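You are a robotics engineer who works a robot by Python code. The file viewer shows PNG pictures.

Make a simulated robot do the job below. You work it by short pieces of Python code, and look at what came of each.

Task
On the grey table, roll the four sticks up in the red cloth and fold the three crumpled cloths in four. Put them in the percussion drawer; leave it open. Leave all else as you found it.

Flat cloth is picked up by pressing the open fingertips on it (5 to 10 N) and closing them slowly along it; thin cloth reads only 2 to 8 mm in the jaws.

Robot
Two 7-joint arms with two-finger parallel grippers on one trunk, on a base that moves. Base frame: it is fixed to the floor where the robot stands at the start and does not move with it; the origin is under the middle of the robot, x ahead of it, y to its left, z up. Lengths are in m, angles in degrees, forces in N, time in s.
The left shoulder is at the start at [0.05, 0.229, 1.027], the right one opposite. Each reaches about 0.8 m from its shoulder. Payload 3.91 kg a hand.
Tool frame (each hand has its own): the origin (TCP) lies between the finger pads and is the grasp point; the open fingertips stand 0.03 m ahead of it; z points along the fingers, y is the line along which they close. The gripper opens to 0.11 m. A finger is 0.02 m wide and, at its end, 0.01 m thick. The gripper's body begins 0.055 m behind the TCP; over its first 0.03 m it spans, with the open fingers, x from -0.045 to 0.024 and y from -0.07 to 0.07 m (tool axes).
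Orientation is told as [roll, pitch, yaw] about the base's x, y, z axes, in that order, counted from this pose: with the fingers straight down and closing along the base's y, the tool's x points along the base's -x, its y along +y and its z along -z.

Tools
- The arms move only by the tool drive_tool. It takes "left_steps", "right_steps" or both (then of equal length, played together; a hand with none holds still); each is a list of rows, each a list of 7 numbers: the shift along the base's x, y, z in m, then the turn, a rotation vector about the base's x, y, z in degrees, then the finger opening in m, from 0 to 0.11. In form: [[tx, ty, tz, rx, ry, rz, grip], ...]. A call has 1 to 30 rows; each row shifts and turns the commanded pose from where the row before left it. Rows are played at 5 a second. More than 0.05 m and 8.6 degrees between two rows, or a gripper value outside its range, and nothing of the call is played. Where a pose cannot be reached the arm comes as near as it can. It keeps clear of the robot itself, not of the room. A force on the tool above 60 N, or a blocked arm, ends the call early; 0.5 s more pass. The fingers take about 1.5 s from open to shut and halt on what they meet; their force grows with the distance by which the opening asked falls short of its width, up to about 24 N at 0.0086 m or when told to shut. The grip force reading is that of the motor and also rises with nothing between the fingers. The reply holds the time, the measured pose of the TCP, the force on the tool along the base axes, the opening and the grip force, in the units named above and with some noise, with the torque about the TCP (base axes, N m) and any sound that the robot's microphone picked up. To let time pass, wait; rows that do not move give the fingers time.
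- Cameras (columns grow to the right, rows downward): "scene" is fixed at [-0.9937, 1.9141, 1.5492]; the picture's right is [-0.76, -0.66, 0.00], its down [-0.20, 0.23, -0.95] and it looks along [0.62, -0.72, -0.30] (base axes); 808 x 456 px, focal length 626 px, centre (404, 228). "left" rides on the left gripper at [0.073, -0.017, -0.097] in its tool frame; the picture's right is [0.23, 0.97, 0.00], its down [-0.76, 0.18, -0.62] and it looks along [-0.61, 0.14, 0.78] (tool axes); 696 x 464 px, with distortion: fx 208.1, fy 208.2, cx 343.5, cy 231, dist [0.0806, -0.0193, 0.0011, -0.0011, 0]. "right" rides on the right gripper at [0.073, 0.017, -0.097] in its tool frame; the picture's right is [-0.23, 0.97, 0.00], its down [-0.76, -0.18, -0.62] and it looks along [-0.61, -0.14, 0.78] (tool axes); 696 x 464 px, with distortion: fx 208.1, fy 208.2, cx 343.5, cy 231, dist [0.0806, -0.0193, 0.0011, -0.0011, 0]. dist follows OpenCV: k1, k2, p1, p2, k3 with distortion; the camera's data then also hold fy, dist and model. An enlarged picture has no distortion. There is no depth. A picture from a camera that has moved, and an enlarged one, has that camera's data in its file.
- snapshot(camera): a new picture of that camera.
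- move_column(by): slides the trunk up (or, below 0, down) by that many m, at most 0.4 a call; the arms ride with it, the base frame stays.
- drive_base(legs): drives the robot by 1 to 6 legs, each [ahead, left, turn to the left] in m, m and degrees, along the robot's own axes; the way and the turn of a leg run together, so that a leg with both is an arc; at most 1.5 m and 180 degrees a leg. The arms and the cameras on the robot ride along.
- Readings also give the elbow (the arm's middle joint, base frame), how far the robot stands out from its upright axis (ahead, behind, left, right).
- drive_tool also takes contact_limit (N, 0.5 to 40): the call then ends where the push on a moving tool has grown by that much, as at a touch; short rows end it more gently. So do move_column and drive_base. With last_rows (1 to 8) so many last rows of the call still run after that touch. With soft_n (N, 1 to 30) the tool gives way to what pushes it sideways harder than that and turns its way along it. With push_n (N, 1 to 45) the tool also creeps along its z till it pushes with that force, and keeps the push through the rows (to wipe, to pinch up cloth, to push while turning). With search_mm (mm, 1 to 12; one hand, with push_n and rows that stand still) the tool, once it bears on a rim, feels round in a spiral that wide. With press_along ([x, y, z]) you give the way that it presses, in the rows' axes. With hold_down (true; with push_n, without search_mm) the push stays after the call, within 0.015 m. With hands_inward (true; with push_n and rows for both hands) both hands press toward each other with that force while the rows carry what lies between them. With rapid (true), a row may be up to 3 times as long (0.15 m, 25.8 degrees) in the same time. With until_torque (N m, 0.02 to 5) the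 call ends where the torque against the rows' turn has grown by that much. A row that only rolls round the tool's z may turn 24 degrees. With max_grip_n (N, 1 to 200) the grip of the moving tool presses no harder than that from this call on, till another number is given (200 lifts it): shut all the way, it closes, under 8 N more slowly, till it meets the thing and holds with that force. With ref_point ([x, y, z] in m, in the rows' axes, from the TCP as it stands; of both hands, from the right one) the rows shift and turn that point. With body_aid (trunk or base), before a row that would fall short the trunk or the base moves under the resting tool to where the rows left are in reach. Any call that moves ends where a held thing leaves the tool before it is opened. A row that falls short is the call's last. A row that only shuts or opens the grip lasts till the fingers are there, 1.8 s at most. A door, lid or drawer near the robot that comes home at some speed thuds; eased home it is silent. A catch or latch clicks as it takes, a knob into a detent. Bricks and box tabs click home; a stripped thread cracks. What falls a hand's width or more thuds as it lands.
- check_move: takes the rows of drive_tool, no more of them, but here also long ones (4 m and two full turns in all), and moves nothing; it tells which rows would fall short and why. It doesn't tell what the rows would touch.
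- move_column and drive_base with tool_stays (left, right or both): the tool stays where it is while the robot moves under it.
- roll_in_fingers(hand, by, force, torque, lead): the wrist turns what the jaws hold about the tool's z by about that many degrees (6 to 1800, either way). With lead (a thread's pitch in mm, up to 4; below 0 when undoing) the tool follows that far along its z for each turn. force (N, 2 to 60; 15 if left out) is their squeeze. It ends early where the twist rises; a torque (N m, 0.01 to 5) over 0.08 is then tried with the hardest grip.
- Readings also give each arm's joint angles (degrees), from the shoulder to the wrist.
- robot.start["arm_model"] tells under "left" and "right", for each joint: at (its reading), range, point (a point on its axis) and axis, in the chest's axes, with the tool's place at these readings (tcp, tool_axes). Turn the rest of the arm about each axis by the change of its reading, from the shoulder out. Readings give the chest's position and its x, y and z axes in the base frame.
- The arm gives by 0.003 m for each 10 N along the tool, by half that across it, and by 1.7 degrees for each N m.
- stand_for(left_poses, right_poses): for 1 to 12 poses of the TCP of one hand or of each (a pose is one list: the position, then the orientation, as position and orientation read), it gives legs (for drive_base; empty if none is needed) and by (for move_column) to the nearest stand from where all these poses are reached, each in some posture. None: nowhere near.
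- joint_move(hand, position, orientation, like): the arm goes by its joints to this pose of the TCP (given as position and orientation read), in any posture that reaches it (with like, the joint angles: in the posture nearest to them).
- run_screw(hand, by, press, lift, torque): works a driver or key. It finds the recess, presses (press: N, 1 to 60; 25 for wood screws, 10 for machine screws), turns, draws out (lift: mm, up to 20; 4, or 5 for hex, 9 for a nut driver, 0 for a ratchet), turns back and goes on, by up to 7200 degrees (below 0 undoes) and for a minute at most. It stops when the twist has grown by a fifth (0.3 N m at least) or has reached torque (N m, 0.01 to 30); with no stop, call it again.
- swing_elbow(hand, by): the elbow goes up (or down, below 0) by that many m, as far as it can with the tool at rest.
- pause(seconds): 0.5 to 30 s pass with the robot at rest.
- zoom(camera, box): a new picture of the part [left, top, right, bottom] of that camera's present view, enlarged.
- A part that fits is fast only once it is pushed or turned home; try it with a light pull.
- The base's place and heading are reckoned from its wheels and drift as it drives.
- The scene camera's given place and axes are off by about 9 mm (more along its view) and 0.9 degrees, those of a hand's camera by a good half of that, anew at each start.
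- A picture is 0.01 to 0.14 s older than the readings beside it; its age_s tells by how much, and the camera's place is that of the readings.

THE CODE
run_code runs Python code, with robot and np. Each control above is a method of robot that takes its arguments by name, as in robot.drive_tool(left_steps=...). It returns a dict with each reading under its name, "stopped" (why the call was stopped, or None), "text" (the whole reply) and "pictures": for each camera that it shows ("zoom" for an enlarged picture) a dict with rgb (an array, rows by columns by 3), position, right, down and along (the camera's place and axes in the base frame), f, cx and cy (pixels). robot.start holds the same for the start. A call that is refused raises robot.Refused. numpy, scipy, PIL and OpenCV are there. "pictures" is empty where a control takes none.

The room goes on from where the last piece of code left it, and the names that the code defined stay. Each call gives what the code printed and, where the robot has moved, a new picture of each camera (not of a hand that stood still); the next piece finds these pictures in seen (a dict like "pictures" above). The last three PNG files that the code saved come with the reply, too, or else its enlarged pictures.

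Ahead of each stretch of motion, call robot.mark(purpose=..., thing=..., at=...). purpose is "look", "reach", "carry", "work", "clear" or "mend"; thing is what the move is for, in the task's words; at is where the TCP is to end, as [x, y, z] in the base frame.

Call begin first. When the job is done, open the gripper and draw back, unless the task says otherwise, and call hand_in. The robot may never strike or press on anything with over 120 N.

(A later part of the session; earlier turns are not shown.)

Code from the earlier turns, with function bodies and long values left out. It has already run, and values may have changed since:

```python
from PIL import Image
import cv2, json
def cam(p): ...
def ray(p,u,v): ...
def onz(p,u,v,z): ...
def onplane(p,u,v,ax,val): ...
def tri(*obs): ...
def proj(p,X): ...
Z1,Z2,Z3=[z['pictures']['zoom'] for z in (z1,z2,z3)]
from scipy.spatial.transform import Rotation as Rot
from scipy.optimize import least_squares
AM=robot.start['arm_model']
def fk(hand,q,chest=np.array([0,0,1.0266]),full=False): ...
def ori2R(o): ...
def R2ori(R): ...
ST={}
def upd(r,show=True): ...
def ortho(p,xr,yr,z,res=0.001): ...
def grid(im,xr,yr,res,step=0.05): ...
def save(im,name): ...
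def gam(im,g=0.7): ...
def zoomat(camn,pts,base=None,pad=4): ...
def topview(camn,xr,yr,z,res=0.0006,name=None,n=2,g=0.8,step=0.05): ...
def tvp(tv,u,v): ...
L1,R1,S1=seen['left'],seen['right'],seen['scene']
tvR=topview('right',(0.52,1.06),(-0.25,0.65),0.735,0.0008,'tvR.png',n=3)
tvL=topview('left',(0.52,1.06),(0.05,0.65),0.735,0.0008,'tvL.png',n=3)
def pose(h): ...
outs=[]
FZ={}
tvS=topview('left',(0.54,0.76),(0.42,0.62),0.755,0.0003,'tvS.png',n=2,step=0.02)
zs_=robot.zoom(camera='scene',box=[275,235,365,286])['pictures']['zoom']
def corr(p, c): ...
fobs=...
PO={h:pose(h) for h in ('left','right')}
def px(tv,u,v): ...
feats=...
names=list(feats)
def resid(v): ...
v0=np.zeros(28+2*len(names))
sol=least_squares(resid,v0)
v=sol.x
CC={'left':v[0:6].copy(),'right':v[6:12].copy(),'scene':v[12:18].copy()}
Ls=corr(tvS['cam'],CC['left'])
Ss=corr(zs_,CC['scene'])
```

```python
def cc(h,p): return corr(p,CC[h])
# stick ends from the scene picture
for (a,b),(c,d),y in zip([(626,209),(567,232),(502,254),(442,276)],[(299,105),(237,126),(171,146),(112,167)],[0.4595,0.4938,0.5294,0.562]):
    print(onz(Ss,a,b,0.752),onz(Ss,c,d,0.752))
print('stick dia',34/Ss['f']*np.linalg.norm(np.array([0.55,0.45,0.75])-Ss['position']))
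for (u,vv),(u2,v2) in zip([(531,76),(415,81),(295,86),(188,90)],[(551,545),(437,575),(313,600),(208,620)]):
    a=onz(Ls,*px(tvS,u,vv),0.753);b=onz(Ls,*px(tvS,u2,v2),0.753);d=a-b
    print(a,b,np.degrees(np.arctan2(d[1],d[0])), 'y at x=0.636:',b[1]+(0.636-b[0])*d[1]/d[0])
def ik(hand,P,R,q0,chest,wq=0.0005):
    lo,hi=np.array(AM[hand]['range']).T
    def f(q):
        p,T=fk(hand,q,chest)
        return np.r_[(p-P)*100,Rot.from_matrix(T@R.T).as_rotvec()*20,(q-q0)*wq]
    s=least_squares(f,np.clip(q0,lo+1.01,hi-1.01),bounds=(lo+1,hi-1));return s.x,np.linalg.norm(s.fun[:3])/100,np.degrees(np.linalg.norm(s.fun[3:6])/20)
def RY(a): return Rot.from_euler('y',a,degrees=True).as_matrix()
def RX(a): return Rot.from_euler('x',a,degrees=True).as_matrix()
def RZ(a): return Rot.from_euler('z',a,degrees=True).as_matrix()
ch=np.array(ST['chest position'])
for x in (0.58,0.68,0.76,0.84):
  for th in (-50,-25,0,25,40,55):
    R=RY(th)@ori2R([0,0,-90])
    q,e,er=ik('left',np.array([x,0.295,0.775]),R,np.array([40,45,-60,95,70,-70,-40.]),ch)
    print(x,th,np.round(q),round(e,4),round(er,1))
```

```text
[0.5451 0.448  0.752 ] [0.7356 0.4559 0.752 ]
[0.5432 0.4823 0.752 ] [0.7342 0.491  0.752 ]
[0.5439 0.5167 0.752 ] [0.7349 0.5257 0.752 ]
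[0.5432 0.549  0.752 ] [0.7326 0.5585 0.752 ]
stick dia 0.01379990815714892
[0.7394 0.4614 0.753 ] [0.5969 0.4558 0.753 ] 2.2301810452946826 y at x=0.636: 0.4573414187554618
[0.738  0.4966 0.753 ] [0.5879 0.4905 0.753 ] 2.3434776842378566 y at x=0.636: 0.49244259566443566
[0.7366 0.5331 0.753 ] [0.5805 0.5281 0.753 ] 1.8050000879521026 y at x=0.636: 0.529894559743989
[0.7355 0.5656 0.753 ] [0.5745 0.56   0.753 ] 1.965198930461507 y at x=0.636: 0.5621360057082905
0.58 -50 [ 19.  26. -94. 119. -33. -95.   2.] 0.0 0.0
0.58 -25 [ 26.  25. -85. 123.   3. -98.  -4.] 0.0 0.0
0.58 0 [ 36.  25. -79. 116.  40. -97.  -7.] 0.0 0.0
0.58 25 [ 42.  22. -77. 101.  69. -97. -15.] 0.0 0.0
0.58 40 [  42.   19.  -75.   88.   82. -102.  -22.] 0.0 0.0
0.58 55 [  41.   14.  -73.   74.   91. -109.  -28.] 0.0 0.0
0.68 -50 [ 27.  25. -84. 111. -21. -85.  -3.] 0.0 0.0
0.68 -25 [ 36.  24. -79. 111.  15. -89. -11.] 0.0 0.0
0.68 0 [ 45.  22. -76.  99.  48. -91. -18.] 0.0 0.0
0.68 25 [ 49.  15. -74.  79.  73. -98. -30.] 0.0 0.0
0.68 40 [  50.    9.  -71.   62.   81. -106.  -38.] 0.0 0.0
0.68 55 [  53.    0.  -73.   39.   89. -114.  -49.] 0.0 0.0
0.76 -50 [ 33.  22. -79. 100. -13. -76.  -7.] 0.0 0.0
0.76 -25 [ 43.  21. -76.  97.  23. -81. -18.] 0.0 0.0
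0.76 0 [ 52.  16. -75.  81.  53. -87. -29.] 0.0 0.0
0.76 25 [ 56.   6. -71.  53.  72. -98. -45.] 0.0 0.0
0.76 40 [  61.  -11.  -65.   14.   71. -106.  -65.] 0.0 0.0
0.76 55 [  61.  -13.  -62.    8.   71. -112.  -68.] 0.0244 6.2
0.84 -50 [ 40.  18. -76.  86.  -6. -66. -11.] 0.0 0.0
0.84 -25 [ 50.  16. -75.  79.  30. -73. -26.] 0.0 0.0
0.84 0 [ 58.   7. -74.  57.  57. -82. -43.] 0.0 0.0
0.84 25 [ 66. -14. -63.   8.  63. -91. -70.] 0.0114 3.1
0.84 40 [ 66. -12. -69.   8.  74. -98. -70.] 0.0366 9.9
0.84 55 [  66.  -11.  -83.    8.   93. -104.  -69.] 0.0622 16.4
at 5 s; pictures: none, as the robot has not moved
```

```python
from scipy.spatial.transform import Slerp
from scipy.interpolate import PchipInterpolator
CMD={h:[*pose(h),0.11] for h in ('left','right')}
def sync(h): CMD[h][0],CMD[h][1]=pose(h)
def O(r,p,y): return ori2R([r,p,y])
def path(h,wps):
    """wps: list of (P,R,g,n) ; None keeps. returns list of (P,R,g) per row, smooth (pchip) through waypoints"""
    P,R,g=CMD[h];Ps=[np.array(P)];Rs=[R];gs=[g];ts=[0]
    for p,r_,gg,n in wps:
        Ps.append(Ps[-1] if p is None else np.array(p,float));Rs.append(Rs[-1] if r_ is None else r_);gs.append(gs[-1] if gg is None else gg);ts.append(ts[-1]+n)
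    t=np.arange(1,ts[-1]+1)
    PP=PchipInterpolator(ts,np.array(Ps))(t) if len(ts)>2 else np.array([Ps[0]+(Ps[1]-Ps[0])*k/ts[1] for k in t])
    RR=Slerp(ts,Rot.from_matrix(np.array(Rs)))(t).as_matrix();G=np.interp(t,ts,gs)
    return list(zip(PP,RR,G))
def torows(h,seq):
    P,R,g=CMD[h];rows=[]
    for p,r_,gg in seq:
        rows.append([*(p-P),*np.degrees(Rot.from_matrix(r_@R.T).as_rotvec()),float(np.clip(gg,0,0.11))]);P,R=p,r_
    return [[float(x) for x in r] for r in rows]
def play(seqs,check=False,show=True,**kw):
    n=max(len(s) for s in seqs.values())
    seqs={h:s+[s[-1]]*(n-len(s)) for h,s in seqs.items()}
    rows={h:torows(h,s) for h,s in seqs.items()}
    for h,rw in rows.items():
        a=np.array(rw);m1=np.linalg.norm(a[:,:3],axis=1).max();m2=np.linalg.norm(a[:,3:6],axis=1).max()
        if check: print(h,'rows',n,'max step %.3f %.1f'%(m1,m2))
        elif not kw.get('rapid') and (m1>0.05 or (m2>8.6 and not (m2<=24 and kw.pop('rollok',False)))): raise Exception('step too big %s %.3f %.1f'%(h,m1,m2))
    if check:
        r=robot.check_move(**{h+'_steps':rw[:30] for h,rw in rows.items()});print(r['text']);return r
    for i in range(0,n,30):
        r=robot.drive_tool(**{h+'_steps':rw[i:i+30] for h,rw in rows.items()},**kw);upd(r,show and (i+30>=n or r['stopped']))
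        for h,s in seqs.items():
            p,r_,g=s[min(i+29,n-1)];CMD[h]=[np.array(p),r_,float(g)]
        if r['stopped']:
            for h in seqs: sync(h)
            print(r['text'].split('time:')[0][:600]);break
    global LAST;LAST=r
    if show:
        for h in seqs:
            P,R=pose(h);e=(P-CMD[h][0])*1000;er=np.degrees(Rot.from_matrix(R@CMD[h][1].T).magnitude())
            if np.linalg.norm(e)>1.5 or er>1: print('  off',h,np.round(e,1),round(er,1))
    return r
def go(left=None,right=None,**kw):
    seqs={h:path(h,w) for h,w in (('left',left),('right',right)) if w}
    return play(seqs,**kw)
_mark=robot.mark
def mark(purpose,thing,at): _mark(purpose=purpose,thing=thing,at=[round(float(x),4) for x in at])
STK=[np.array([0.639,y]) for y in (0.4566,0.4918,0.5285,0.5612)]
mark('reach','stick',[0.639,0.4566,0.778])
r=go(left=[([0.646,0.4575,0.85],O(0,0,1.5),0.04,4),([0.639,0.4566,0.805],O(0,0,2.2),0.027,4)])
print(r['text'][:300])
```

```text
t=7.3 stop=None
  L p=[0.6395, 0.4572, 0.8046] o=[0.2, 0.0, 2.4] F=[0.2, 0.2, 0.3] gap=0.0267 gf=0.1 q=[45, 55, -77, 121, 56, -83, 69]
  R p=[0.7015, 0.1153, 0.996] o=[-0.3, 0.3, 0.0] F=[-0.1, -0.1, 0.2] gap=0.1100 gf=0.1 q=[90, 41, -89, 116, -89, 92, -105]
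time: 7.3
left_position: [0.6395, 0.4572, 0.8046]
left_orientation: [0.2, 0.0, 2.4]
left_contact_force: [0.2, 0.2, 0.3]
left_moment: [-0.03, 0.02, 0.0]
left_finger_gap: 0.0267
left_finger_force: 0.1
left_joint angles: [45.2, 54.6, -76.7, 121.4, 55.9, -83.0, 68.6]
left_elbow: [0.504, 0.7209, 1.043]
r
at 7 s; pictures: scene, left
```

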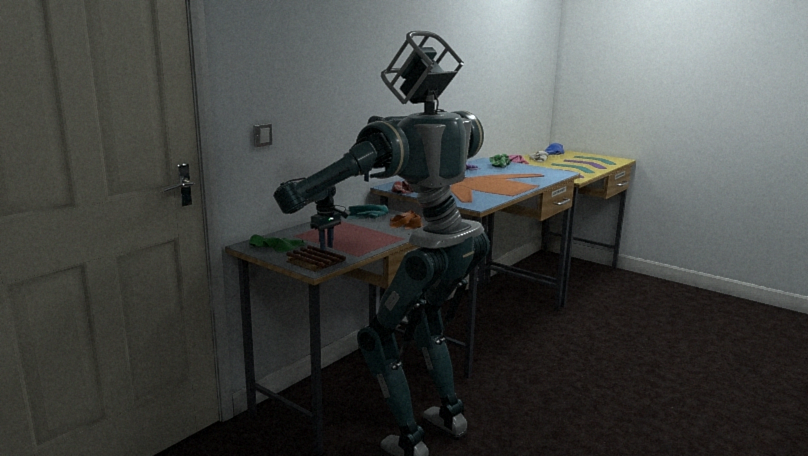

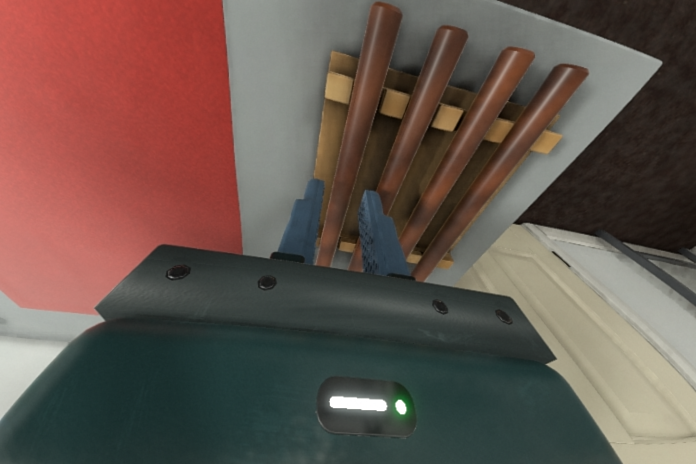

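```python
def topview(camn,xr,yr,z,res=0.0006,name=None,n=2,g=0.8,step=0.05,marks=None):
    p0=robot.snapshot(camera=camn)['pictures'][camn];p=cc(camn,p0)
    im,m=ortho(p,xr,yr,z,res);base=im.astype(float);zs=[]
    xs=np.linspace(xr[0],xr[1],n+1);ys=np.linspace(yr[0],yr[1],n+1)
    for i in range(n):
        for j in range(n):
            pts=[[x,y,z] for x in xs[i:i+2] for y in ys[j:j+2]]
            try: zp=cc(camn,zoomat(camn,pts,p))
            except Exception as e: continue
            zs.append(zp)
            i2,m2=ortho(zp,xr,yr,z,res)
            mm=m2&m
            if mm.sum()>100:
                a=i2[mm].astype(float);b=base[mm]
                k=(b.mean(0)+1)/(a.mean(0)+1)
                i2=np.clip(i2*k,0,255).astype(np.uint8)
            im[m2]=i2[m2]
    out=grid(gam(im,g),xr,yr,res,step)
    for q in (marks or []): cv2.circle(out,(int((yr[1]-q[1])/res),int((xr[1]-q[0])/res)),3,(0,255,255),-1)
    if name: save(out,name)
    return dict(im=im,xr=xr,yr=yr,z=z,res=res,cam=p,zs=zs,out=out)
P,R=pose('left')
mk=[P+R@np.array([x,y,0]) for x in(-.01,.01) for y in (-.0135,.0135)]
tv2=topview('left',(0.52,0.76),(0.40,0.62),0.7525,0.0003,'a.png',step=0.02,marks=mk)
```

```text
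at 7 s; pictures: a.png
```

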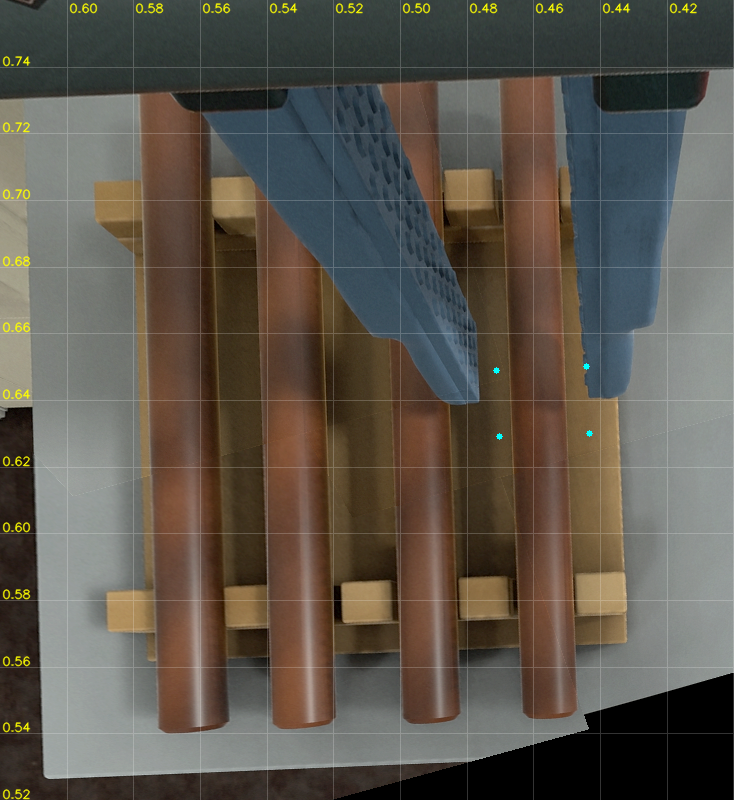

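```python
ch=np.array(ST['chest position'])
Pt=np.array([0.64,0.02,0.90]);Rt=O(0,0,90)
q0=np.array(ST['right_joint angles'])
for seed in ([45,35,-75,110,80,-90,-30],[45,35,-75,110,120,-90,-30],[45,35,-75,110,-50,90,120]):
    q,e,er=ik('right',Pt,Rt,np.array(seed,float),ch);print(np.round(q),e,er)
    for t in np.linspace(0,1,7):
        P,T,pts=fk('right',q0+(q-q0)*t,ch,True);print('   ',P,pts[3])
```

```text
[ 52.  62. -67. 130.  70. -93. -26.] 2.0954901659710288e-07 6.637342710975826e-05
    [0.7021 0.1166 0.996 ] [ 0.6066 -0.1672  1.1792]
    [0.6425 0.2194 1.0292] [ 0.5937 -0.1816  1.1543]
    [0.6605 0.268  1.1137] [ 0.5775 -0.1954  1.1324]
    [0.7451 0.2442 1.1454] [ 0.5586 -0.2084  1.1141]
    [0.8072 0.1728 1.0766] [ 0.5378 -0.2206  1.0997]
    [0.7687 0.0918 0.9616] [ 0.5157 -0.2319  1.0895]
    [0.64 0.02 0.9 ] [ 0.4931 -0.2423  1.0835]
[ 56.  63. -71. 130.  71. -91. -25.] 2.460399735302839e-07 0.0001524073447825152
    [0.7021 0.1166 0.996 ] [ 0.6066 -0.1672  1.1792]
    [0.6422 0.2172 1.0278] [ 0.5935 -0.1821  1.1566]
    [0.6589 0.2664 1.1102] [ 0.5775 -0.1962  1.1368]
    [0.7421 0.245  1.1417] [ 0.5592 -0.2095  1.1202]
    [0.8044 0.1748 1.0746] [ 0.5391 -0.2219  1.1071]
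    [0.7676 0.093  0.9613] [ 0.5178 -0.2334  1.0979]
    [0.64 0.02 0.9 ] [ 0.496  -0.244   1.0925]
[  54.   62.  -70.  130. -110.   91.  155.] 3.414731396622035e-07 0.00021811775945199848
    [0.7021 0.1166 0.996 ] [ 0.6066 -0.1672  1.1792]
    [0.6947 0.1036 0.9771] [ 0.5936 -0.1819  1.1559]
    [0.6862 0.0893 0.9591] [ 0.5775 -0.1959  1.1354]
    [0.6765 0.0736 0.9421] [ 0.559  -0.2091  1.1183]
    [0.6655 0.0567 0.9264] [ 0.5387 -0.2215  1.1048]
    [0.6533 0.0388 0.9123] [ 0.5172 -0.233   1.0952]
    [0.64 0.02 0.9 ] [ 0.4951 -0.2435  1.0897]
at 7 s; pictures: none, as the robot has not moved
```

```python
mark('reach','red cloth',[0.68,0.02,0.92])
try:
    r=upd(robot.joint_move(hand='right',position=[0.68,0.02,0.92],orientation=[0,0,90],like=[55,55,-68,122,72,-93,-30]))
    sync('right');print(r['text'][:200])
except robot.Refused as e: print('refused',e)
```

```text
t=12.0 stop=None
  L p=[0.6394, 0.4572, 0.8044] o=[0.2, 0.0, 2.4] F=[0.3, 0.2, 0.2] gap=0.0267 gf=0.1 q=[45, 55, -77, 121, 56, -83, 69]
  R p=[0.6806, 0.0201, 0.9198] o=[0.2, -0.1, 90.0] F=[-0.1, 0.1, -0.1] gap=0.1100 gf=0.1 q=[57, 58, -65, 122, 74, -96, -30]
time: 12.0
left_position: [0.6394, 0.4572, 0.8044]
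left_orientation: [0.2, 0.0, 2.4]
left_contact_force: [0.3, 0.2, 0.2]
left_moment: [-0.02, 0.03, 0.0]
left_finger_gap: 0.0267
left_finger_force: 0.1
at 12 s; pictures: scene, right
```

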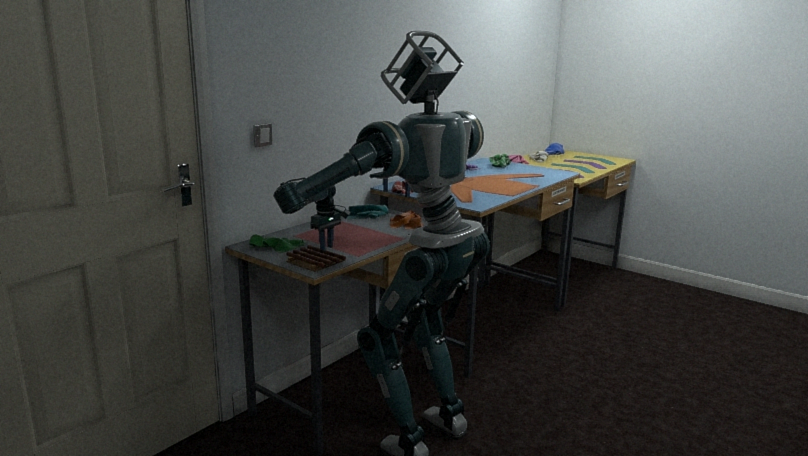

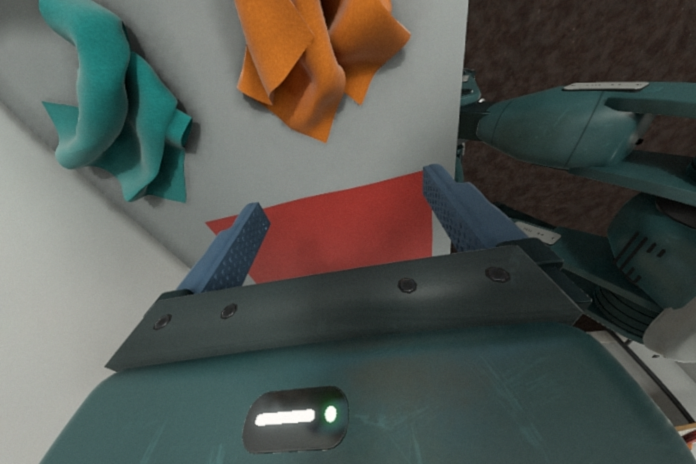

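```python
tvO=topview('right',(0.53,1.05),(-0.21,0.12),0.735,0.0006,'o.png',n=3)
mark('reach','stick',[0.641,0.4580,0.7775])
r=go(left=[([0.641,0.4580,0.7775],None,None,3)])
r=go(left=[(None,None,0.0,1)],max_grip_n=15)
```

```text
t=13.1 stop=None
  L p=[0.6414, 0.4587, 0.7769] o=[0.2, 0.0, 2.4] F=[0.0, -0.1, 0.0] gap=0.0267 gf=0.0 q=[43, 53, -78, 117, 53, -80, 67]
  R p=[0.6808, 0.0202, 0.9197] o=[0.2, -0.1, 90.0] F=[0.0, 0.1, 0.0] gap=0.1100 gf=0.1 q=[57, 58, -65, 122, 74, -96, -30]
t=13.8 stop=None
  L p=[0.6412, 0.4586, 0.7769] o=[0.2, 0.0, 2.4] F=[0.2, 0.3, 0.2] gap=0.0152 gf=10.6 q=[43, 53, -78, 118, 53, -80, 67]
  R p=[0.6808, 0.0202, 0.9197] o=[0.2, -0.1, 90.0] F=[0.0, 0.1, 0.0] gap=0.1100 gf=0.1 q=[57, 58, -65, 122, 74, -96, -30]
at 14 s; pictures: scene, left, o.png
```

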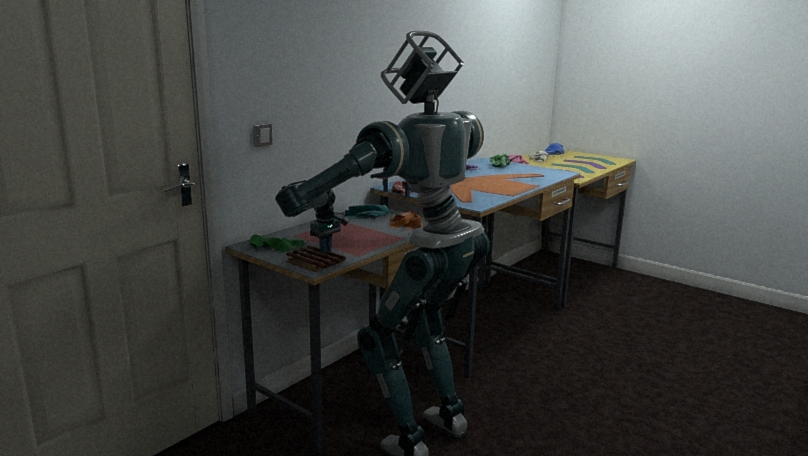

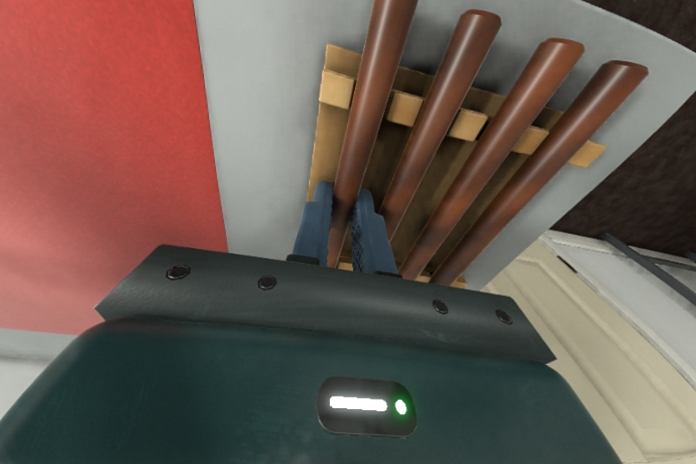

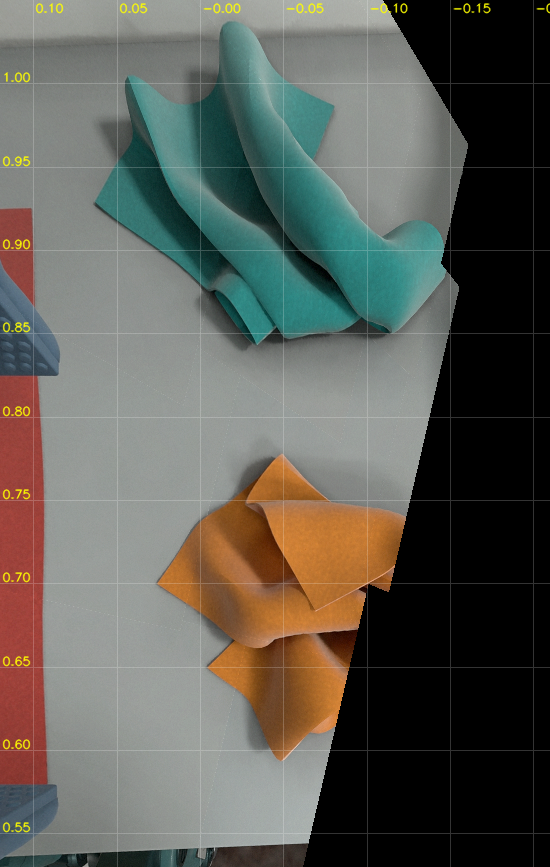

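```python
YC=0.2315;RS=O(0,0,-88.1)
mark('carry','stick',[0.708,YC,0.767])
w=[([0.641,0.456,0.81],None,None,2),([0.675,0.35,0.83],O(0,0,-43),None,6),([0.708,YC,0.795],RS,None,6),([0.708,YC,0.774],None,None,2)]
go(left=w,check=True)
r=go(left=w)
r=go(left=[([0.708,YC,0.762],None,None,4)],contact_limit=2)
```

```text
left rows 16 max step 0.028 7.5
every row is in reach
t=17.4 stop=None
  L p=[0.709, 0.2319, 0.7734] o=[0.1, -0.2, -88.2] F=[-0.2, 0.1, -0.2] gap=0.0150 gf=13.7 q=[60, 11, -92, 85, 61, -80, -11]
  R p=[0.6808, 0.0202, 0.9197] o=[0.2, -0.1, 90.0] F=[-0.1, 0.2, -0.1] gap=0.1100 gf=0.1 q=[57, 58, -65, 122, 74, -96, -30]
t=18.6 stop=stopped in row 3 (left hand): the force on the tool changed by as much as was asked; the commanded pose now lies on the row's line, as far along as the tool got
  L p=[0.7086, 0.2323, 0.7696] o=[0.1, -0.2, -88.1] F=[0.1, 0.3, 0.9] gap=0.0150 gf=14.0 q=[59, 10, -92, 85, 60, -80, -11]
  R p=[0.6807, 0.0202, 0.9196] o=[0.2, -0.1, 90.0] F=[0.0, 0.1, -0.1] gap=0.1100 gf=0.1 q=[57, 58, -65, 122, 74, -96, -30]
at 19 s; pictures: scene, left
```

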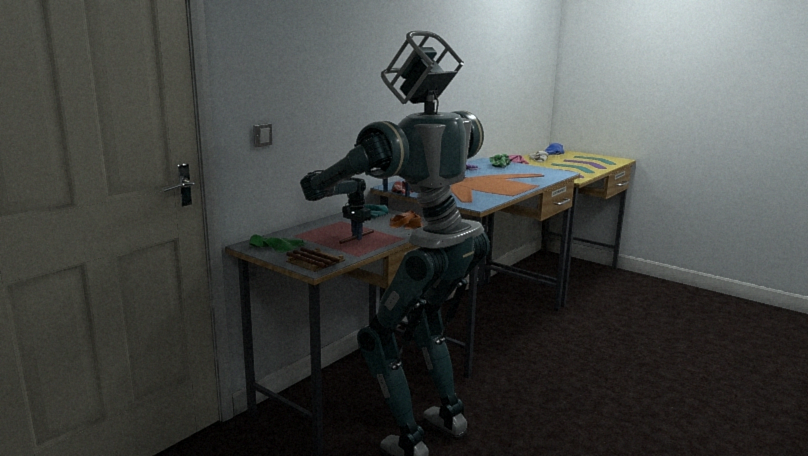

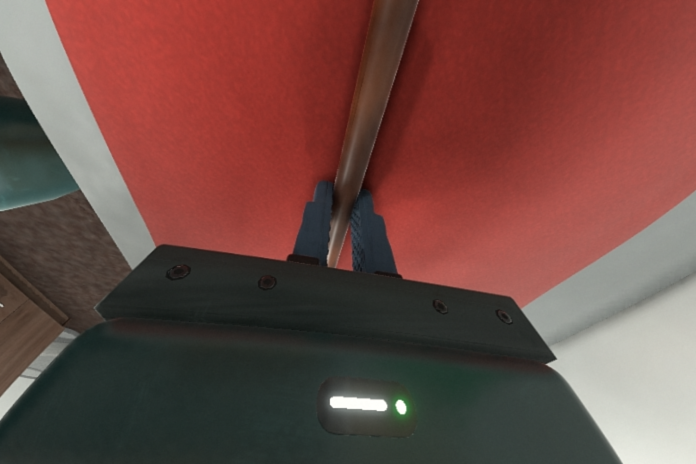

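```python
mark('clear','stick',[0.708,YC,0.80])
r=go(left=[(None,None,0.022,1)],show=False)
mark('reach','stick',[0.640,0.4928,0.7775])
RK=O(0,0,2.0)
r=go(left=[([0.7086,0.2323,0.797],None,None,2),([0.675,0.37,0.83],O(0,0,-43),0.026,6),([0.6395,0.4925,0.81],RK,0.027,6),([0.6395,0.4925,0.80],None,None,1)])
P,R=pose('left')
mk=[P+R@np.array([x,y,0]) for x in(-.01,.01) for y in (-.0135,.0135)]
tv2=topview('left',(0.52,0.76),(0.10,0.62),0.7525,0.0005,'a.png',step=0.02,marks=mk)
```

```text
t=22.6 stop=None
  L p=[0.6391, 0.4923, 0.8005] o=[-0.3, 0.0, 2.2] F=[0.2, 0.0, 0.1] gap=0.0250 gf=0.0 q=[45, 61, -77, 121, 58, -78, 64]
  R p=[0.6807, 0.0202, 0.9197] o=[0.2, -0.1, 90.0] F=[0.0, 0.0, 0.0] gap=0.1100 gf=0.2 q=[57, 58, -65, 122, 74, -96, -30]
at 23 s; pictures: scene, left, a.png
```

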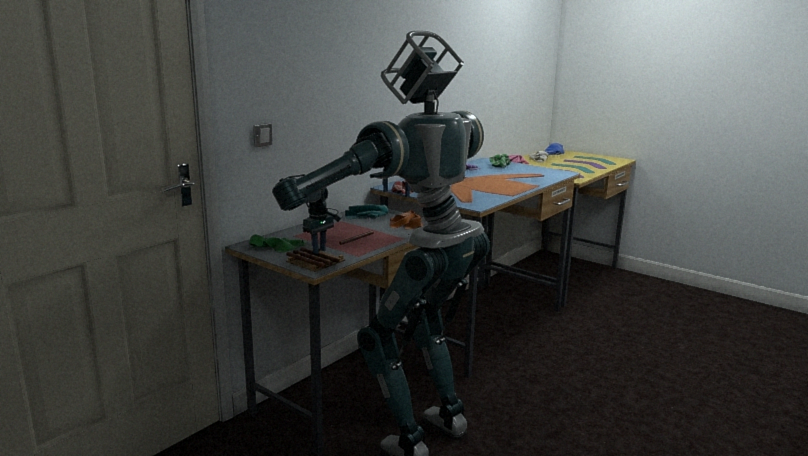

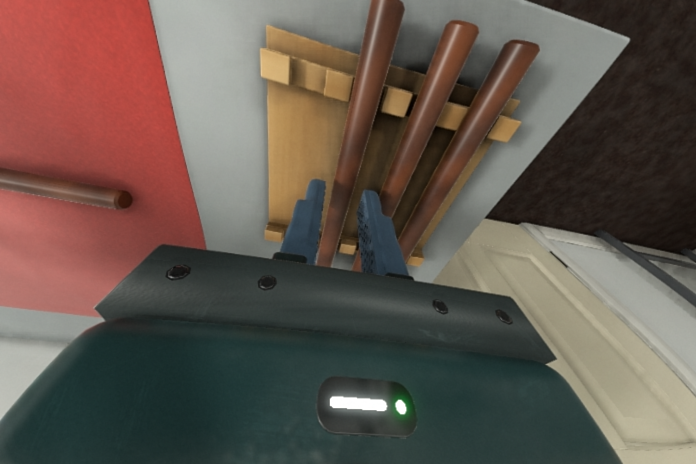

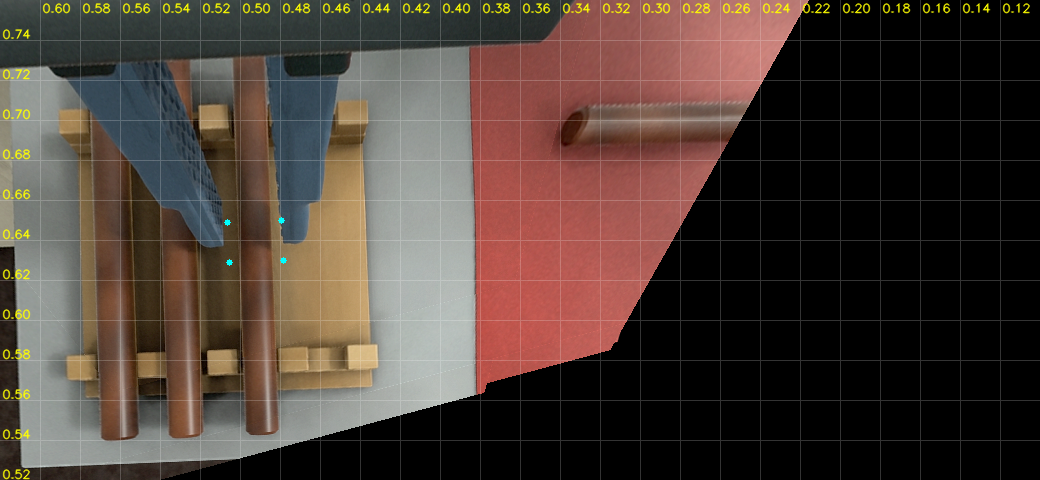

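```python
def stick_trip(y,xp,zp=0.7698):
    mark('reach','stick',[0.6398,y,0.7772])
    go(left=[([0.6398,y,0.7772],None,None,3)],show=False)
    r=go(left=[(None,None,0.0,1)],max_grip_n=15)
    assert 0.012<ST['left_finger_gap']<0.018
    mark('carry','stick',[xp,YC,zp])
    go(left=[([0.640,y-0.002,0.81],None,None,2),([0.66,(y+YC)/2,0.835],O(0,0,-43),None,6),([xp,YC,0.805],RS,None,6),([xp,YC,zp+0.004],None,None,3)],show=False)
    r=go(left=[([xp,YC,zp-0.004],None,None,3)],contact_limit=1.5)
stick_trip(0.4925,0.6785)
```

```text
t=24.7 stop=None
  L p=[0.6397, 0.4926, 0.7772] o=[-0.3, 0.1, 2.0] F=[0.0, -0.3, 0.2] gap=0.0150 gf=14.2 q=[43, 59, -78, 118, 55, -75, 63]
  R p=[0.6808, 0.0202, 0.9197] o=[0.2, -0.1, 90.0] F=[0.1, 0.1, 0.0] gap=0.1100 gf=0.0 q=[57, 58, -65, 122, 74, -96, -30]
t=29.7 stop=stopped in row 3 (left hand): the force on the tool changed by as much as was asked; the commanded pose now lies on the row's line, as far along as the tool got
  L p=[0.6787, 0.2312, 0.7695] o=[0.1, 0.1, -88.1] F=[0.0, -0.1, 0.8] gap=0.0150 gf=13.7 q=[58, 11, -92, 90, 58, -82, -6]
  R p=[0.6806, 0.0202, 0.9196] o=[0.2, -0.1, 90.0] F=[0.0, 0.1, 0.1] gap=0.1100 gf=0.0 q=[57, 58, -65, 122, 74, -96, -30]
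at 30 s; pictures: scene, left
```

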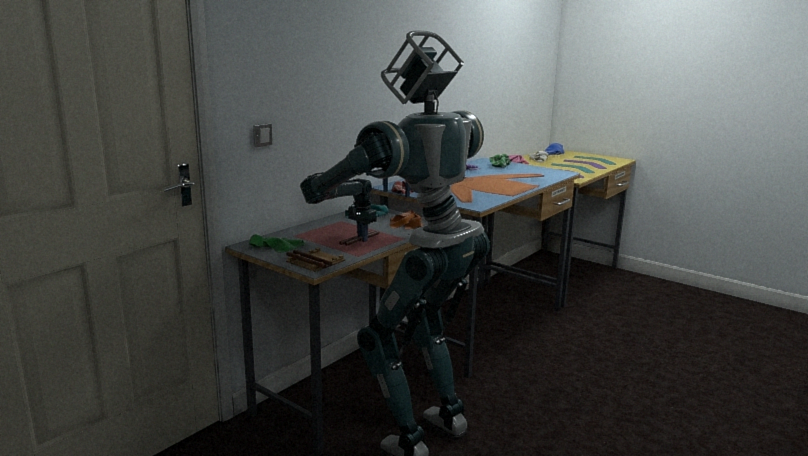

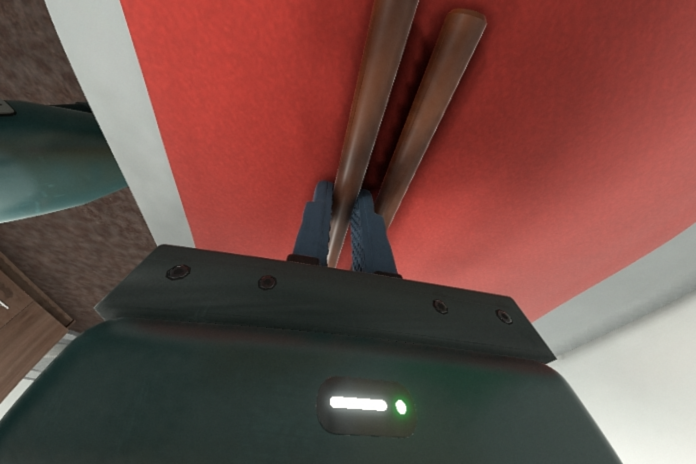

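```python
def to_rack(y,check=True):
    P=CMD['left'][0]
    mark('clear','stick',[P[0],YC,0.80])
    go(left=[(None,None,0.021,1)],show=False)
    mark('reach','stick',[0.640,y,0.7775])
    r=go(left=[([P[0],P[1],P[2]+0.028],None,None,2),([0.66,(y+YC)/2,0.83],O(0,0,-43),0.024,6),([0.6392,y,0.81],RK,0.027,6),([0.6392,y,0.80],None,None,1)])
    P,R=pose('left')
    mk=[P+R@np.array([x,y,0]) for x in(-.01,.01) for y in (-.0135,.0135)]
    return topview('left',(0.52,0.76),(0.20,0.62),0.7525,0.0005,'a.png',step=0.02,marks=mk)
tv2=to_rack(0.529)
```

```text
t=34.0 stop=None
  L p=[0.6385, 0.5289, 0.7998] o=[-0.4, 0.0, 2.1] F=[0.0, 0.2, -0.2] gap=0.0269 gf=0.2 q=[42, 66, -74, 120, 60, -75, 57]
  R p=[0.6807, 0.0202, 0.9197] o=[0.2, -0.1, 90.0] F=[0.0, 0.1, 0.1] gap=0.1100 gf=0.0 q=[57, 58, -65, 122, 74, -96, -30]
at 34 s; pictures: scene, left, a.png
```

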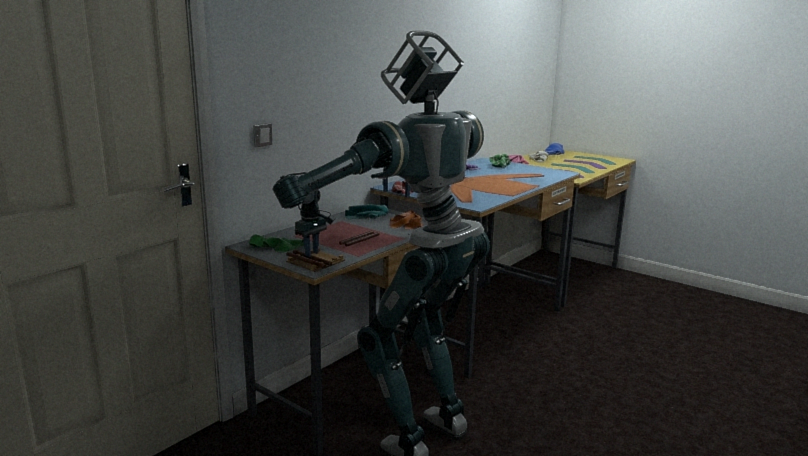

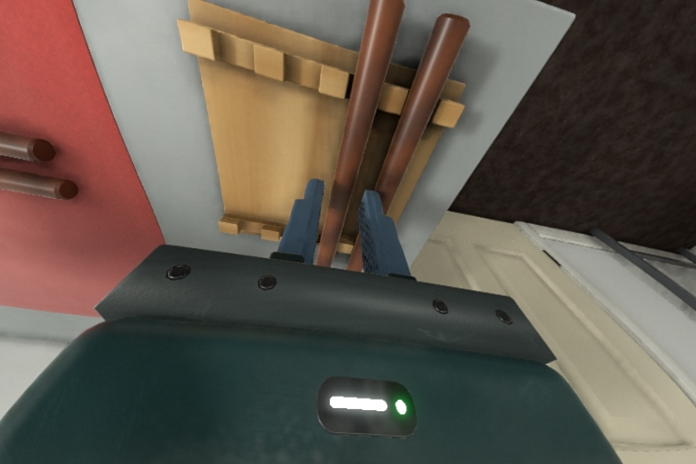

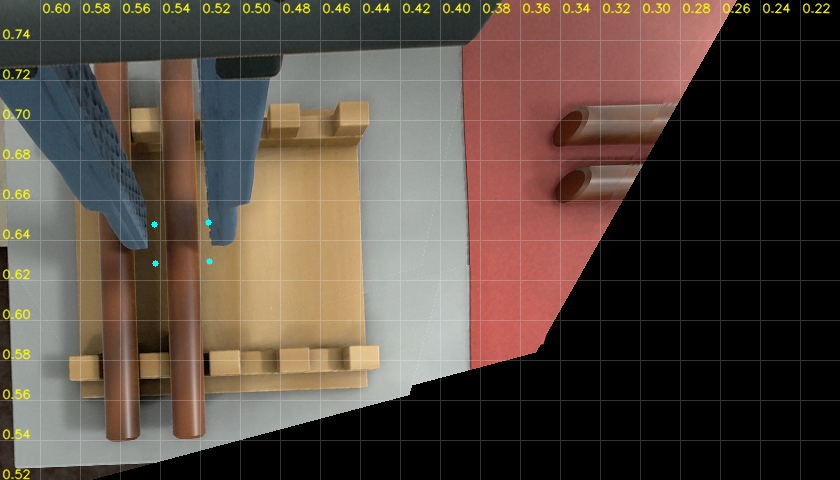

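```python
stick_trip(0.5287,0.649)
P=CMD['left'][0]
go(left=[(None,None,0.021,1)],show=False)
mark('work','sticks',[0.6785,YC,0.7705])
r=go(left=[([P[0],P[1],0.789],None,0.021,2),([0.665,YC,0.796],None,0.07,3),([0.6785,YC,0.792],None,0.094,3)])
P,R=pose('left')
mk=[P+R@np.array([x,y,0]) for x in(-.01,.01) for y in (-.047,.047)]
tv2=topview('left',(0.54,0.80),(0.10,0.40),0.7445,0.0005,'a.png',step=0.02,marks=mk)
```

```text
t=36.2 stop=None
  L p=[0.6396, 0.5289, 0.777] o=[-0.3, 0.0, 2.0] F=[-0.1, 0.1, 0.4] gap=0.0150 gf=13.1 q=[41, 65, -76, 117, 58, -72, 57]
  R p=[0.6808, 0.0202, 0.9197] o=[0.2, -0.1, 90.0] F=[-0.1, 0.1, 0.1] gap=0.1100 gf=0.0 q=[57, 58, -65, 122, 74, -96, -30]
t=41.3 stop=stopped in row 3 (left hand): the force on the tool changed by as much as was asked; the commanded pose now lies on the row's line, as far along as the tool got
  L p=[0.6492, 0.231, 0.7694] o=[0.0, 0.2, -88.1] F=[0.1, 0.5, 0.4] gap=0.0150 gf=13.4 q=[56, 12, -94, 96, 56, -84, -1]
  R p=[0.6806, 0.0202, 0.9196] o=[0.2, -0.1, 90.0] F=[0.0, 0.2, 0.0] gap=0.1100 gf=0.1 q=[57, 58, -65, 122, 74, -96, -30]

t=43.8 stop=None
  L p=[0.6785, 0.2318, 0.792] o=[-0.3, 0.0, -88.2] F=[0.0, 0.0, 0.0] gap=0.0943 gf=0.0 q=[59, 12, -90, 93, 60, -85, -6]
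  R p=[0.6808, 0.0202, 0.9197] o=[0.2, -0.1, 90.0] F=[0.0, 0.2, 0.0] gap=0.1100 gf=0.0 q=[57, 58, -65, 122, 74, -96, -30]
at 44 s; pictures: scene, left, a.png
```

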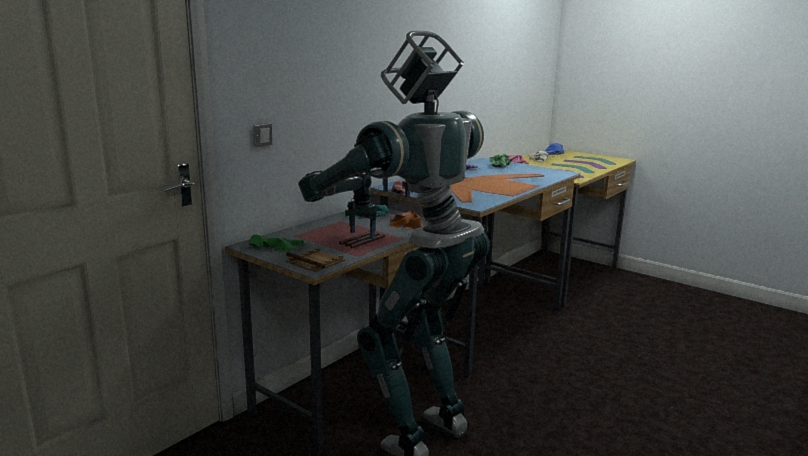

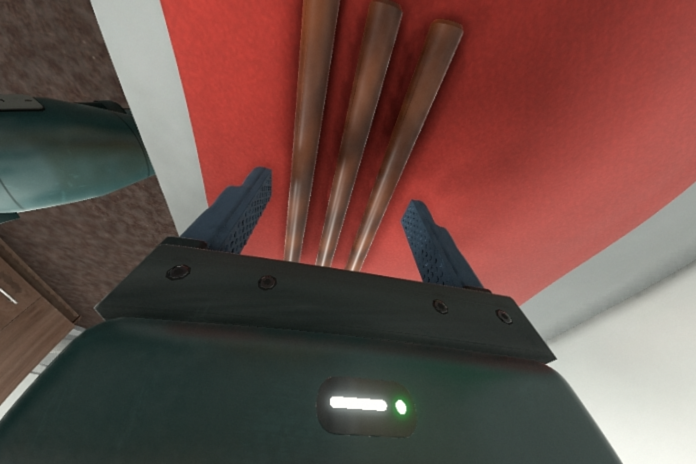

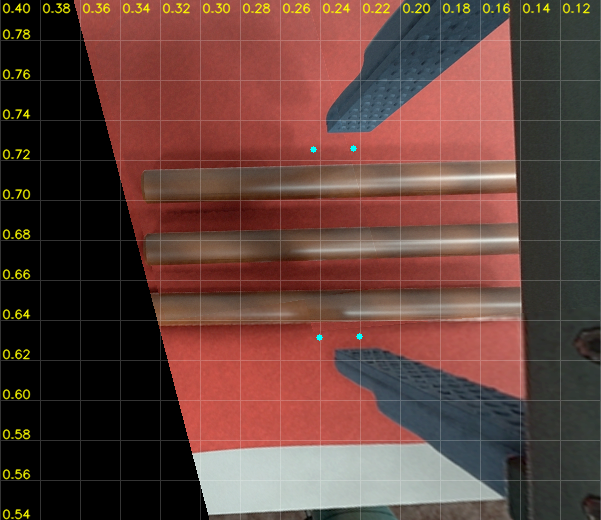

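```python
mark('work','sticks',[0.689,YC,0.7705])
r=go(left=[([0.6785,YC,0.7705],None,None,3),([0.688,YC,0.7705],None,0.056,6),([0.689,YC,0.7705],None,0.047,4),(None,None,None,1)],max_grip_n=8)
```

```text
t=48.3 stop=None
  L p=[0.6883, 0.2315, 0.7701] o=[-0.4, 0.1, -88.2] F=[0.1, 0.1, 0.3] gap=0.0476 gf=0.5 q=[57, 11, -91, 88, 58, -82, -8]
  R p=[0.6808, 0.0202, 0.9197] o=[0.2, -0.1, 90.0] F=[0.0, 0.1, 0.0] gap=0.1100 gf=0.1 q=[57, 58, -65, 122, 74, -96, -30]
at 48 s; pictures: scene, left
```

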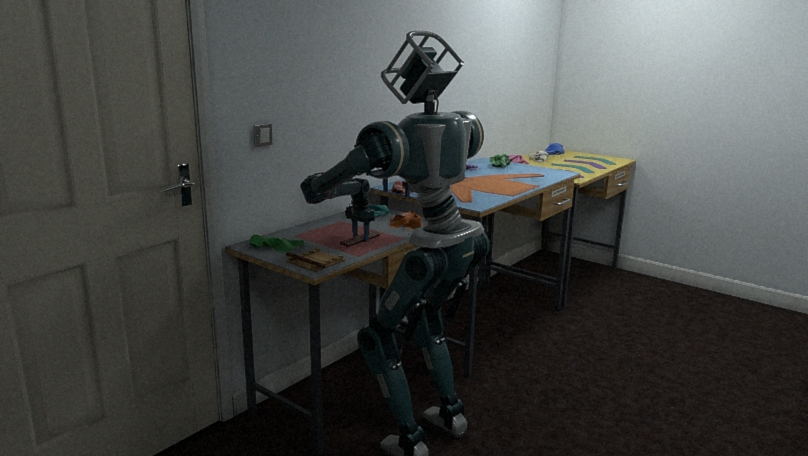

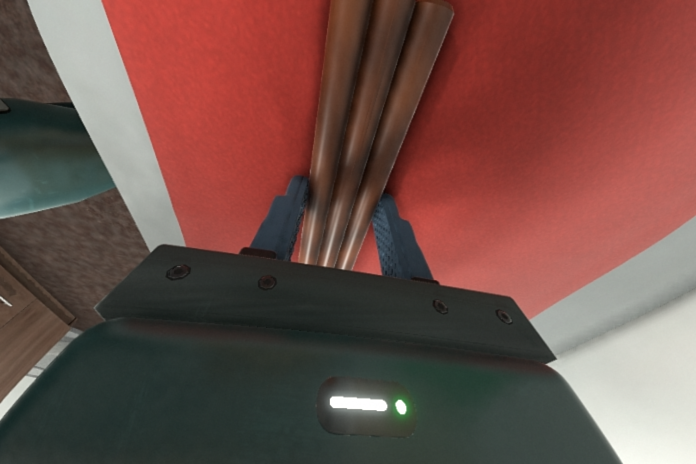

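```python
P=CMD['left'][0];y=0.5615
mark('clear','sticks',[P[0],YC,0.80])
go(left=[(None,None,0.054,1)],show=False)
mark('reach','stick',[0.640,y,0.7787])
r=go(left=[([P[0],P[1],0.799],None,None,2),([0.66,(y+YC)/2,0.83],O(0,0,-43),0.04,6),([0.6392,y,0.81],RK,0.029,6),([0.6395,y,0.7787],None,None,4)])
tv2=topview('left',(0.52,0.76),(0.20,0.62),0.7525,0.0005,'a.png',step=0.02)
zs_=robot.zoom(camera='scene',box=[300,215,400,271])['pictures']['zoom'];save(gam(zs_['rgb'],0.6),'sc.png')
```

```text
t=53.0 stop=None
  L p=[0.639, 0.5609, 0.778] o=[-0.3, -0.3, 2.1] F=[0.2, 0.1, 0.3] gap=0.0306 gf=0.1 q=[41, 70, -76, 116, 60, -68, 52]
  R p=[0.6808, 0.0202, 0.9197] o=[0.2, -0.1, 90.0] F=[0.1, 0.1, 0.0] gap=0.1100 gf=0.1 q=[57, 58, -65, 122, 74, -96, -30]
at 53 s; pictures: scene, left, a.png, sc.png
```

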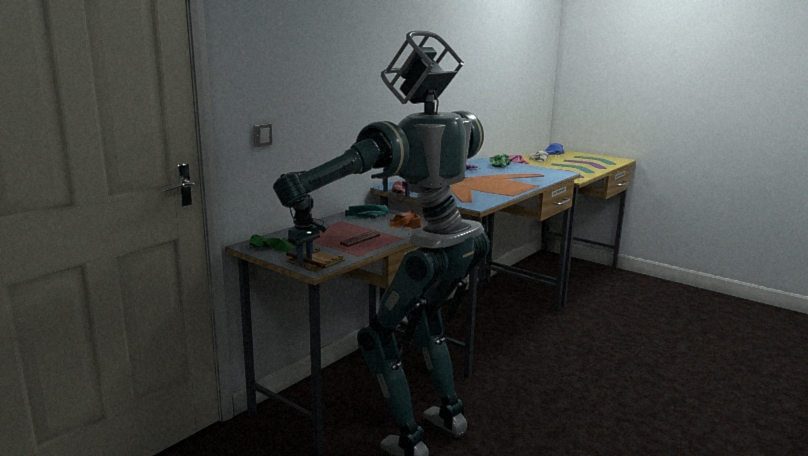

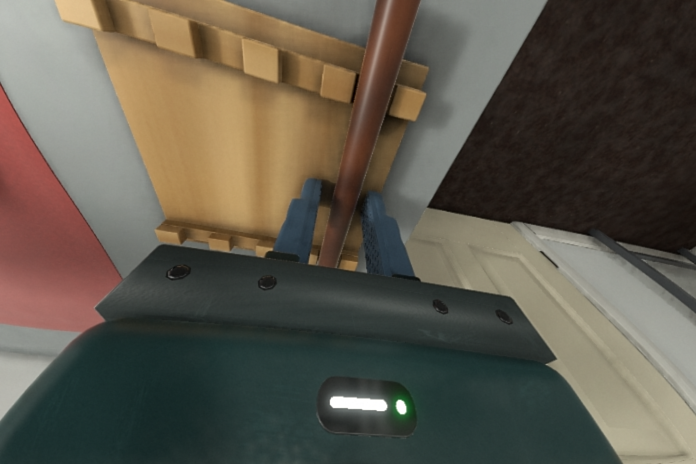

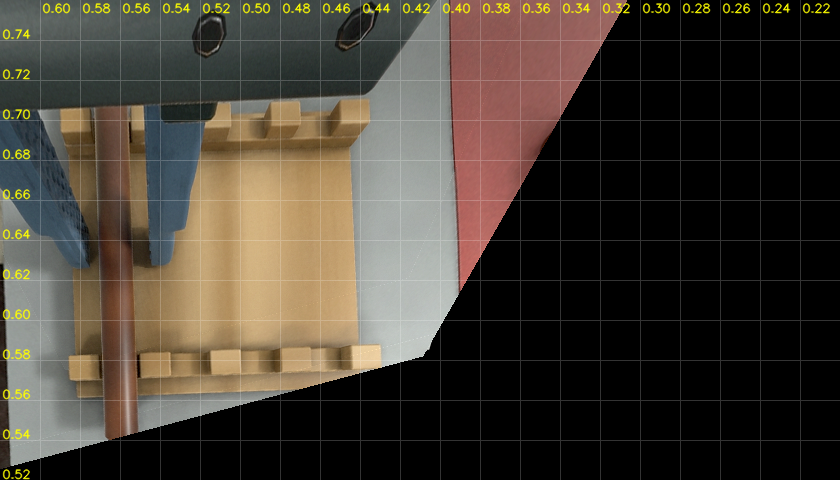

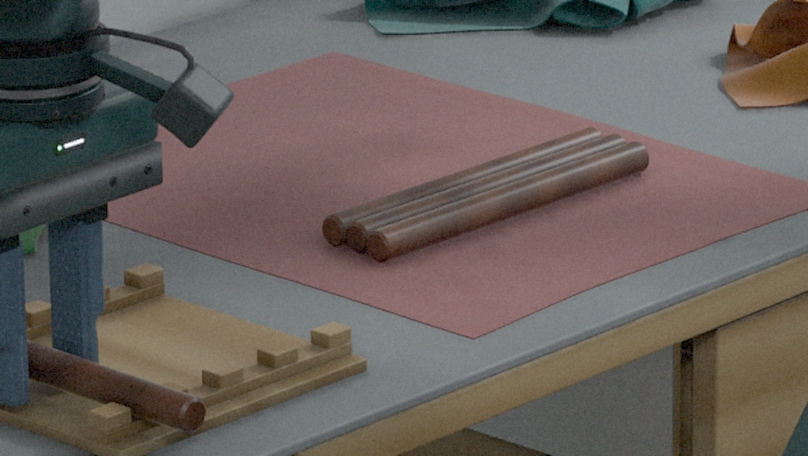

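```python
r=go(left=[(None,None,0.0,1)],max_grip_n=15)
xp=0.6962;zp=0.7845
mark('carry','stick',[xp,YC,zp])
go(left=[([0.640,y-0.002,0.812],None,None,2),([0.665,(y+YC)/2,0.84],O(0,0,-43),None,6),([xp,YC,0.815],RS,None,6),([xp,YC,zp+0.007],None,None,3)])
P,R=pose('left')
tv2=topview('left',(0.64,0.75),(0.16,0.36),0.7445,0.00025,'a.png',step=0.01,marks=[P])
```

```text
t=53.9 stop=None
  L p=[0.6391, 0.5619, 0.7787] o=[-0.3, -0.3, 2.1] F=[0.3, 0.3, 0.1] gap=0.0150 gf=15.0 q=[41, 70, -76, 116, 60, -68, 52]
  R p=[0.6808, 0.0202, 0.9197] o=[0.2, -0.1, 90.0] F=[0.1, 0.1, 0.0] gap=0.1100 gf=0.0 q=[57, 58, -65, 122, 74, -96, -30]
t=57.7 stop=None
  L p=[0.6963, 0.2318, 0.791] o=[-0.5, -0.2, -88.1] F=[0.0, 0.2, 0.2] gap=0.0150 gf=13.7 q=[59, 12, -90, 89, 60, -84, -9]
  R p=[0.6808, 0.0202, 0.9197] o=[0.2, -0.1, 90.0] F=[0.3, 0.1, -0.1] gap=0.1100 gf=0.0 q=[57, 58, -65, 122, 74, -96, -30]
at 58 s; pictures: scene, left, a.png
```

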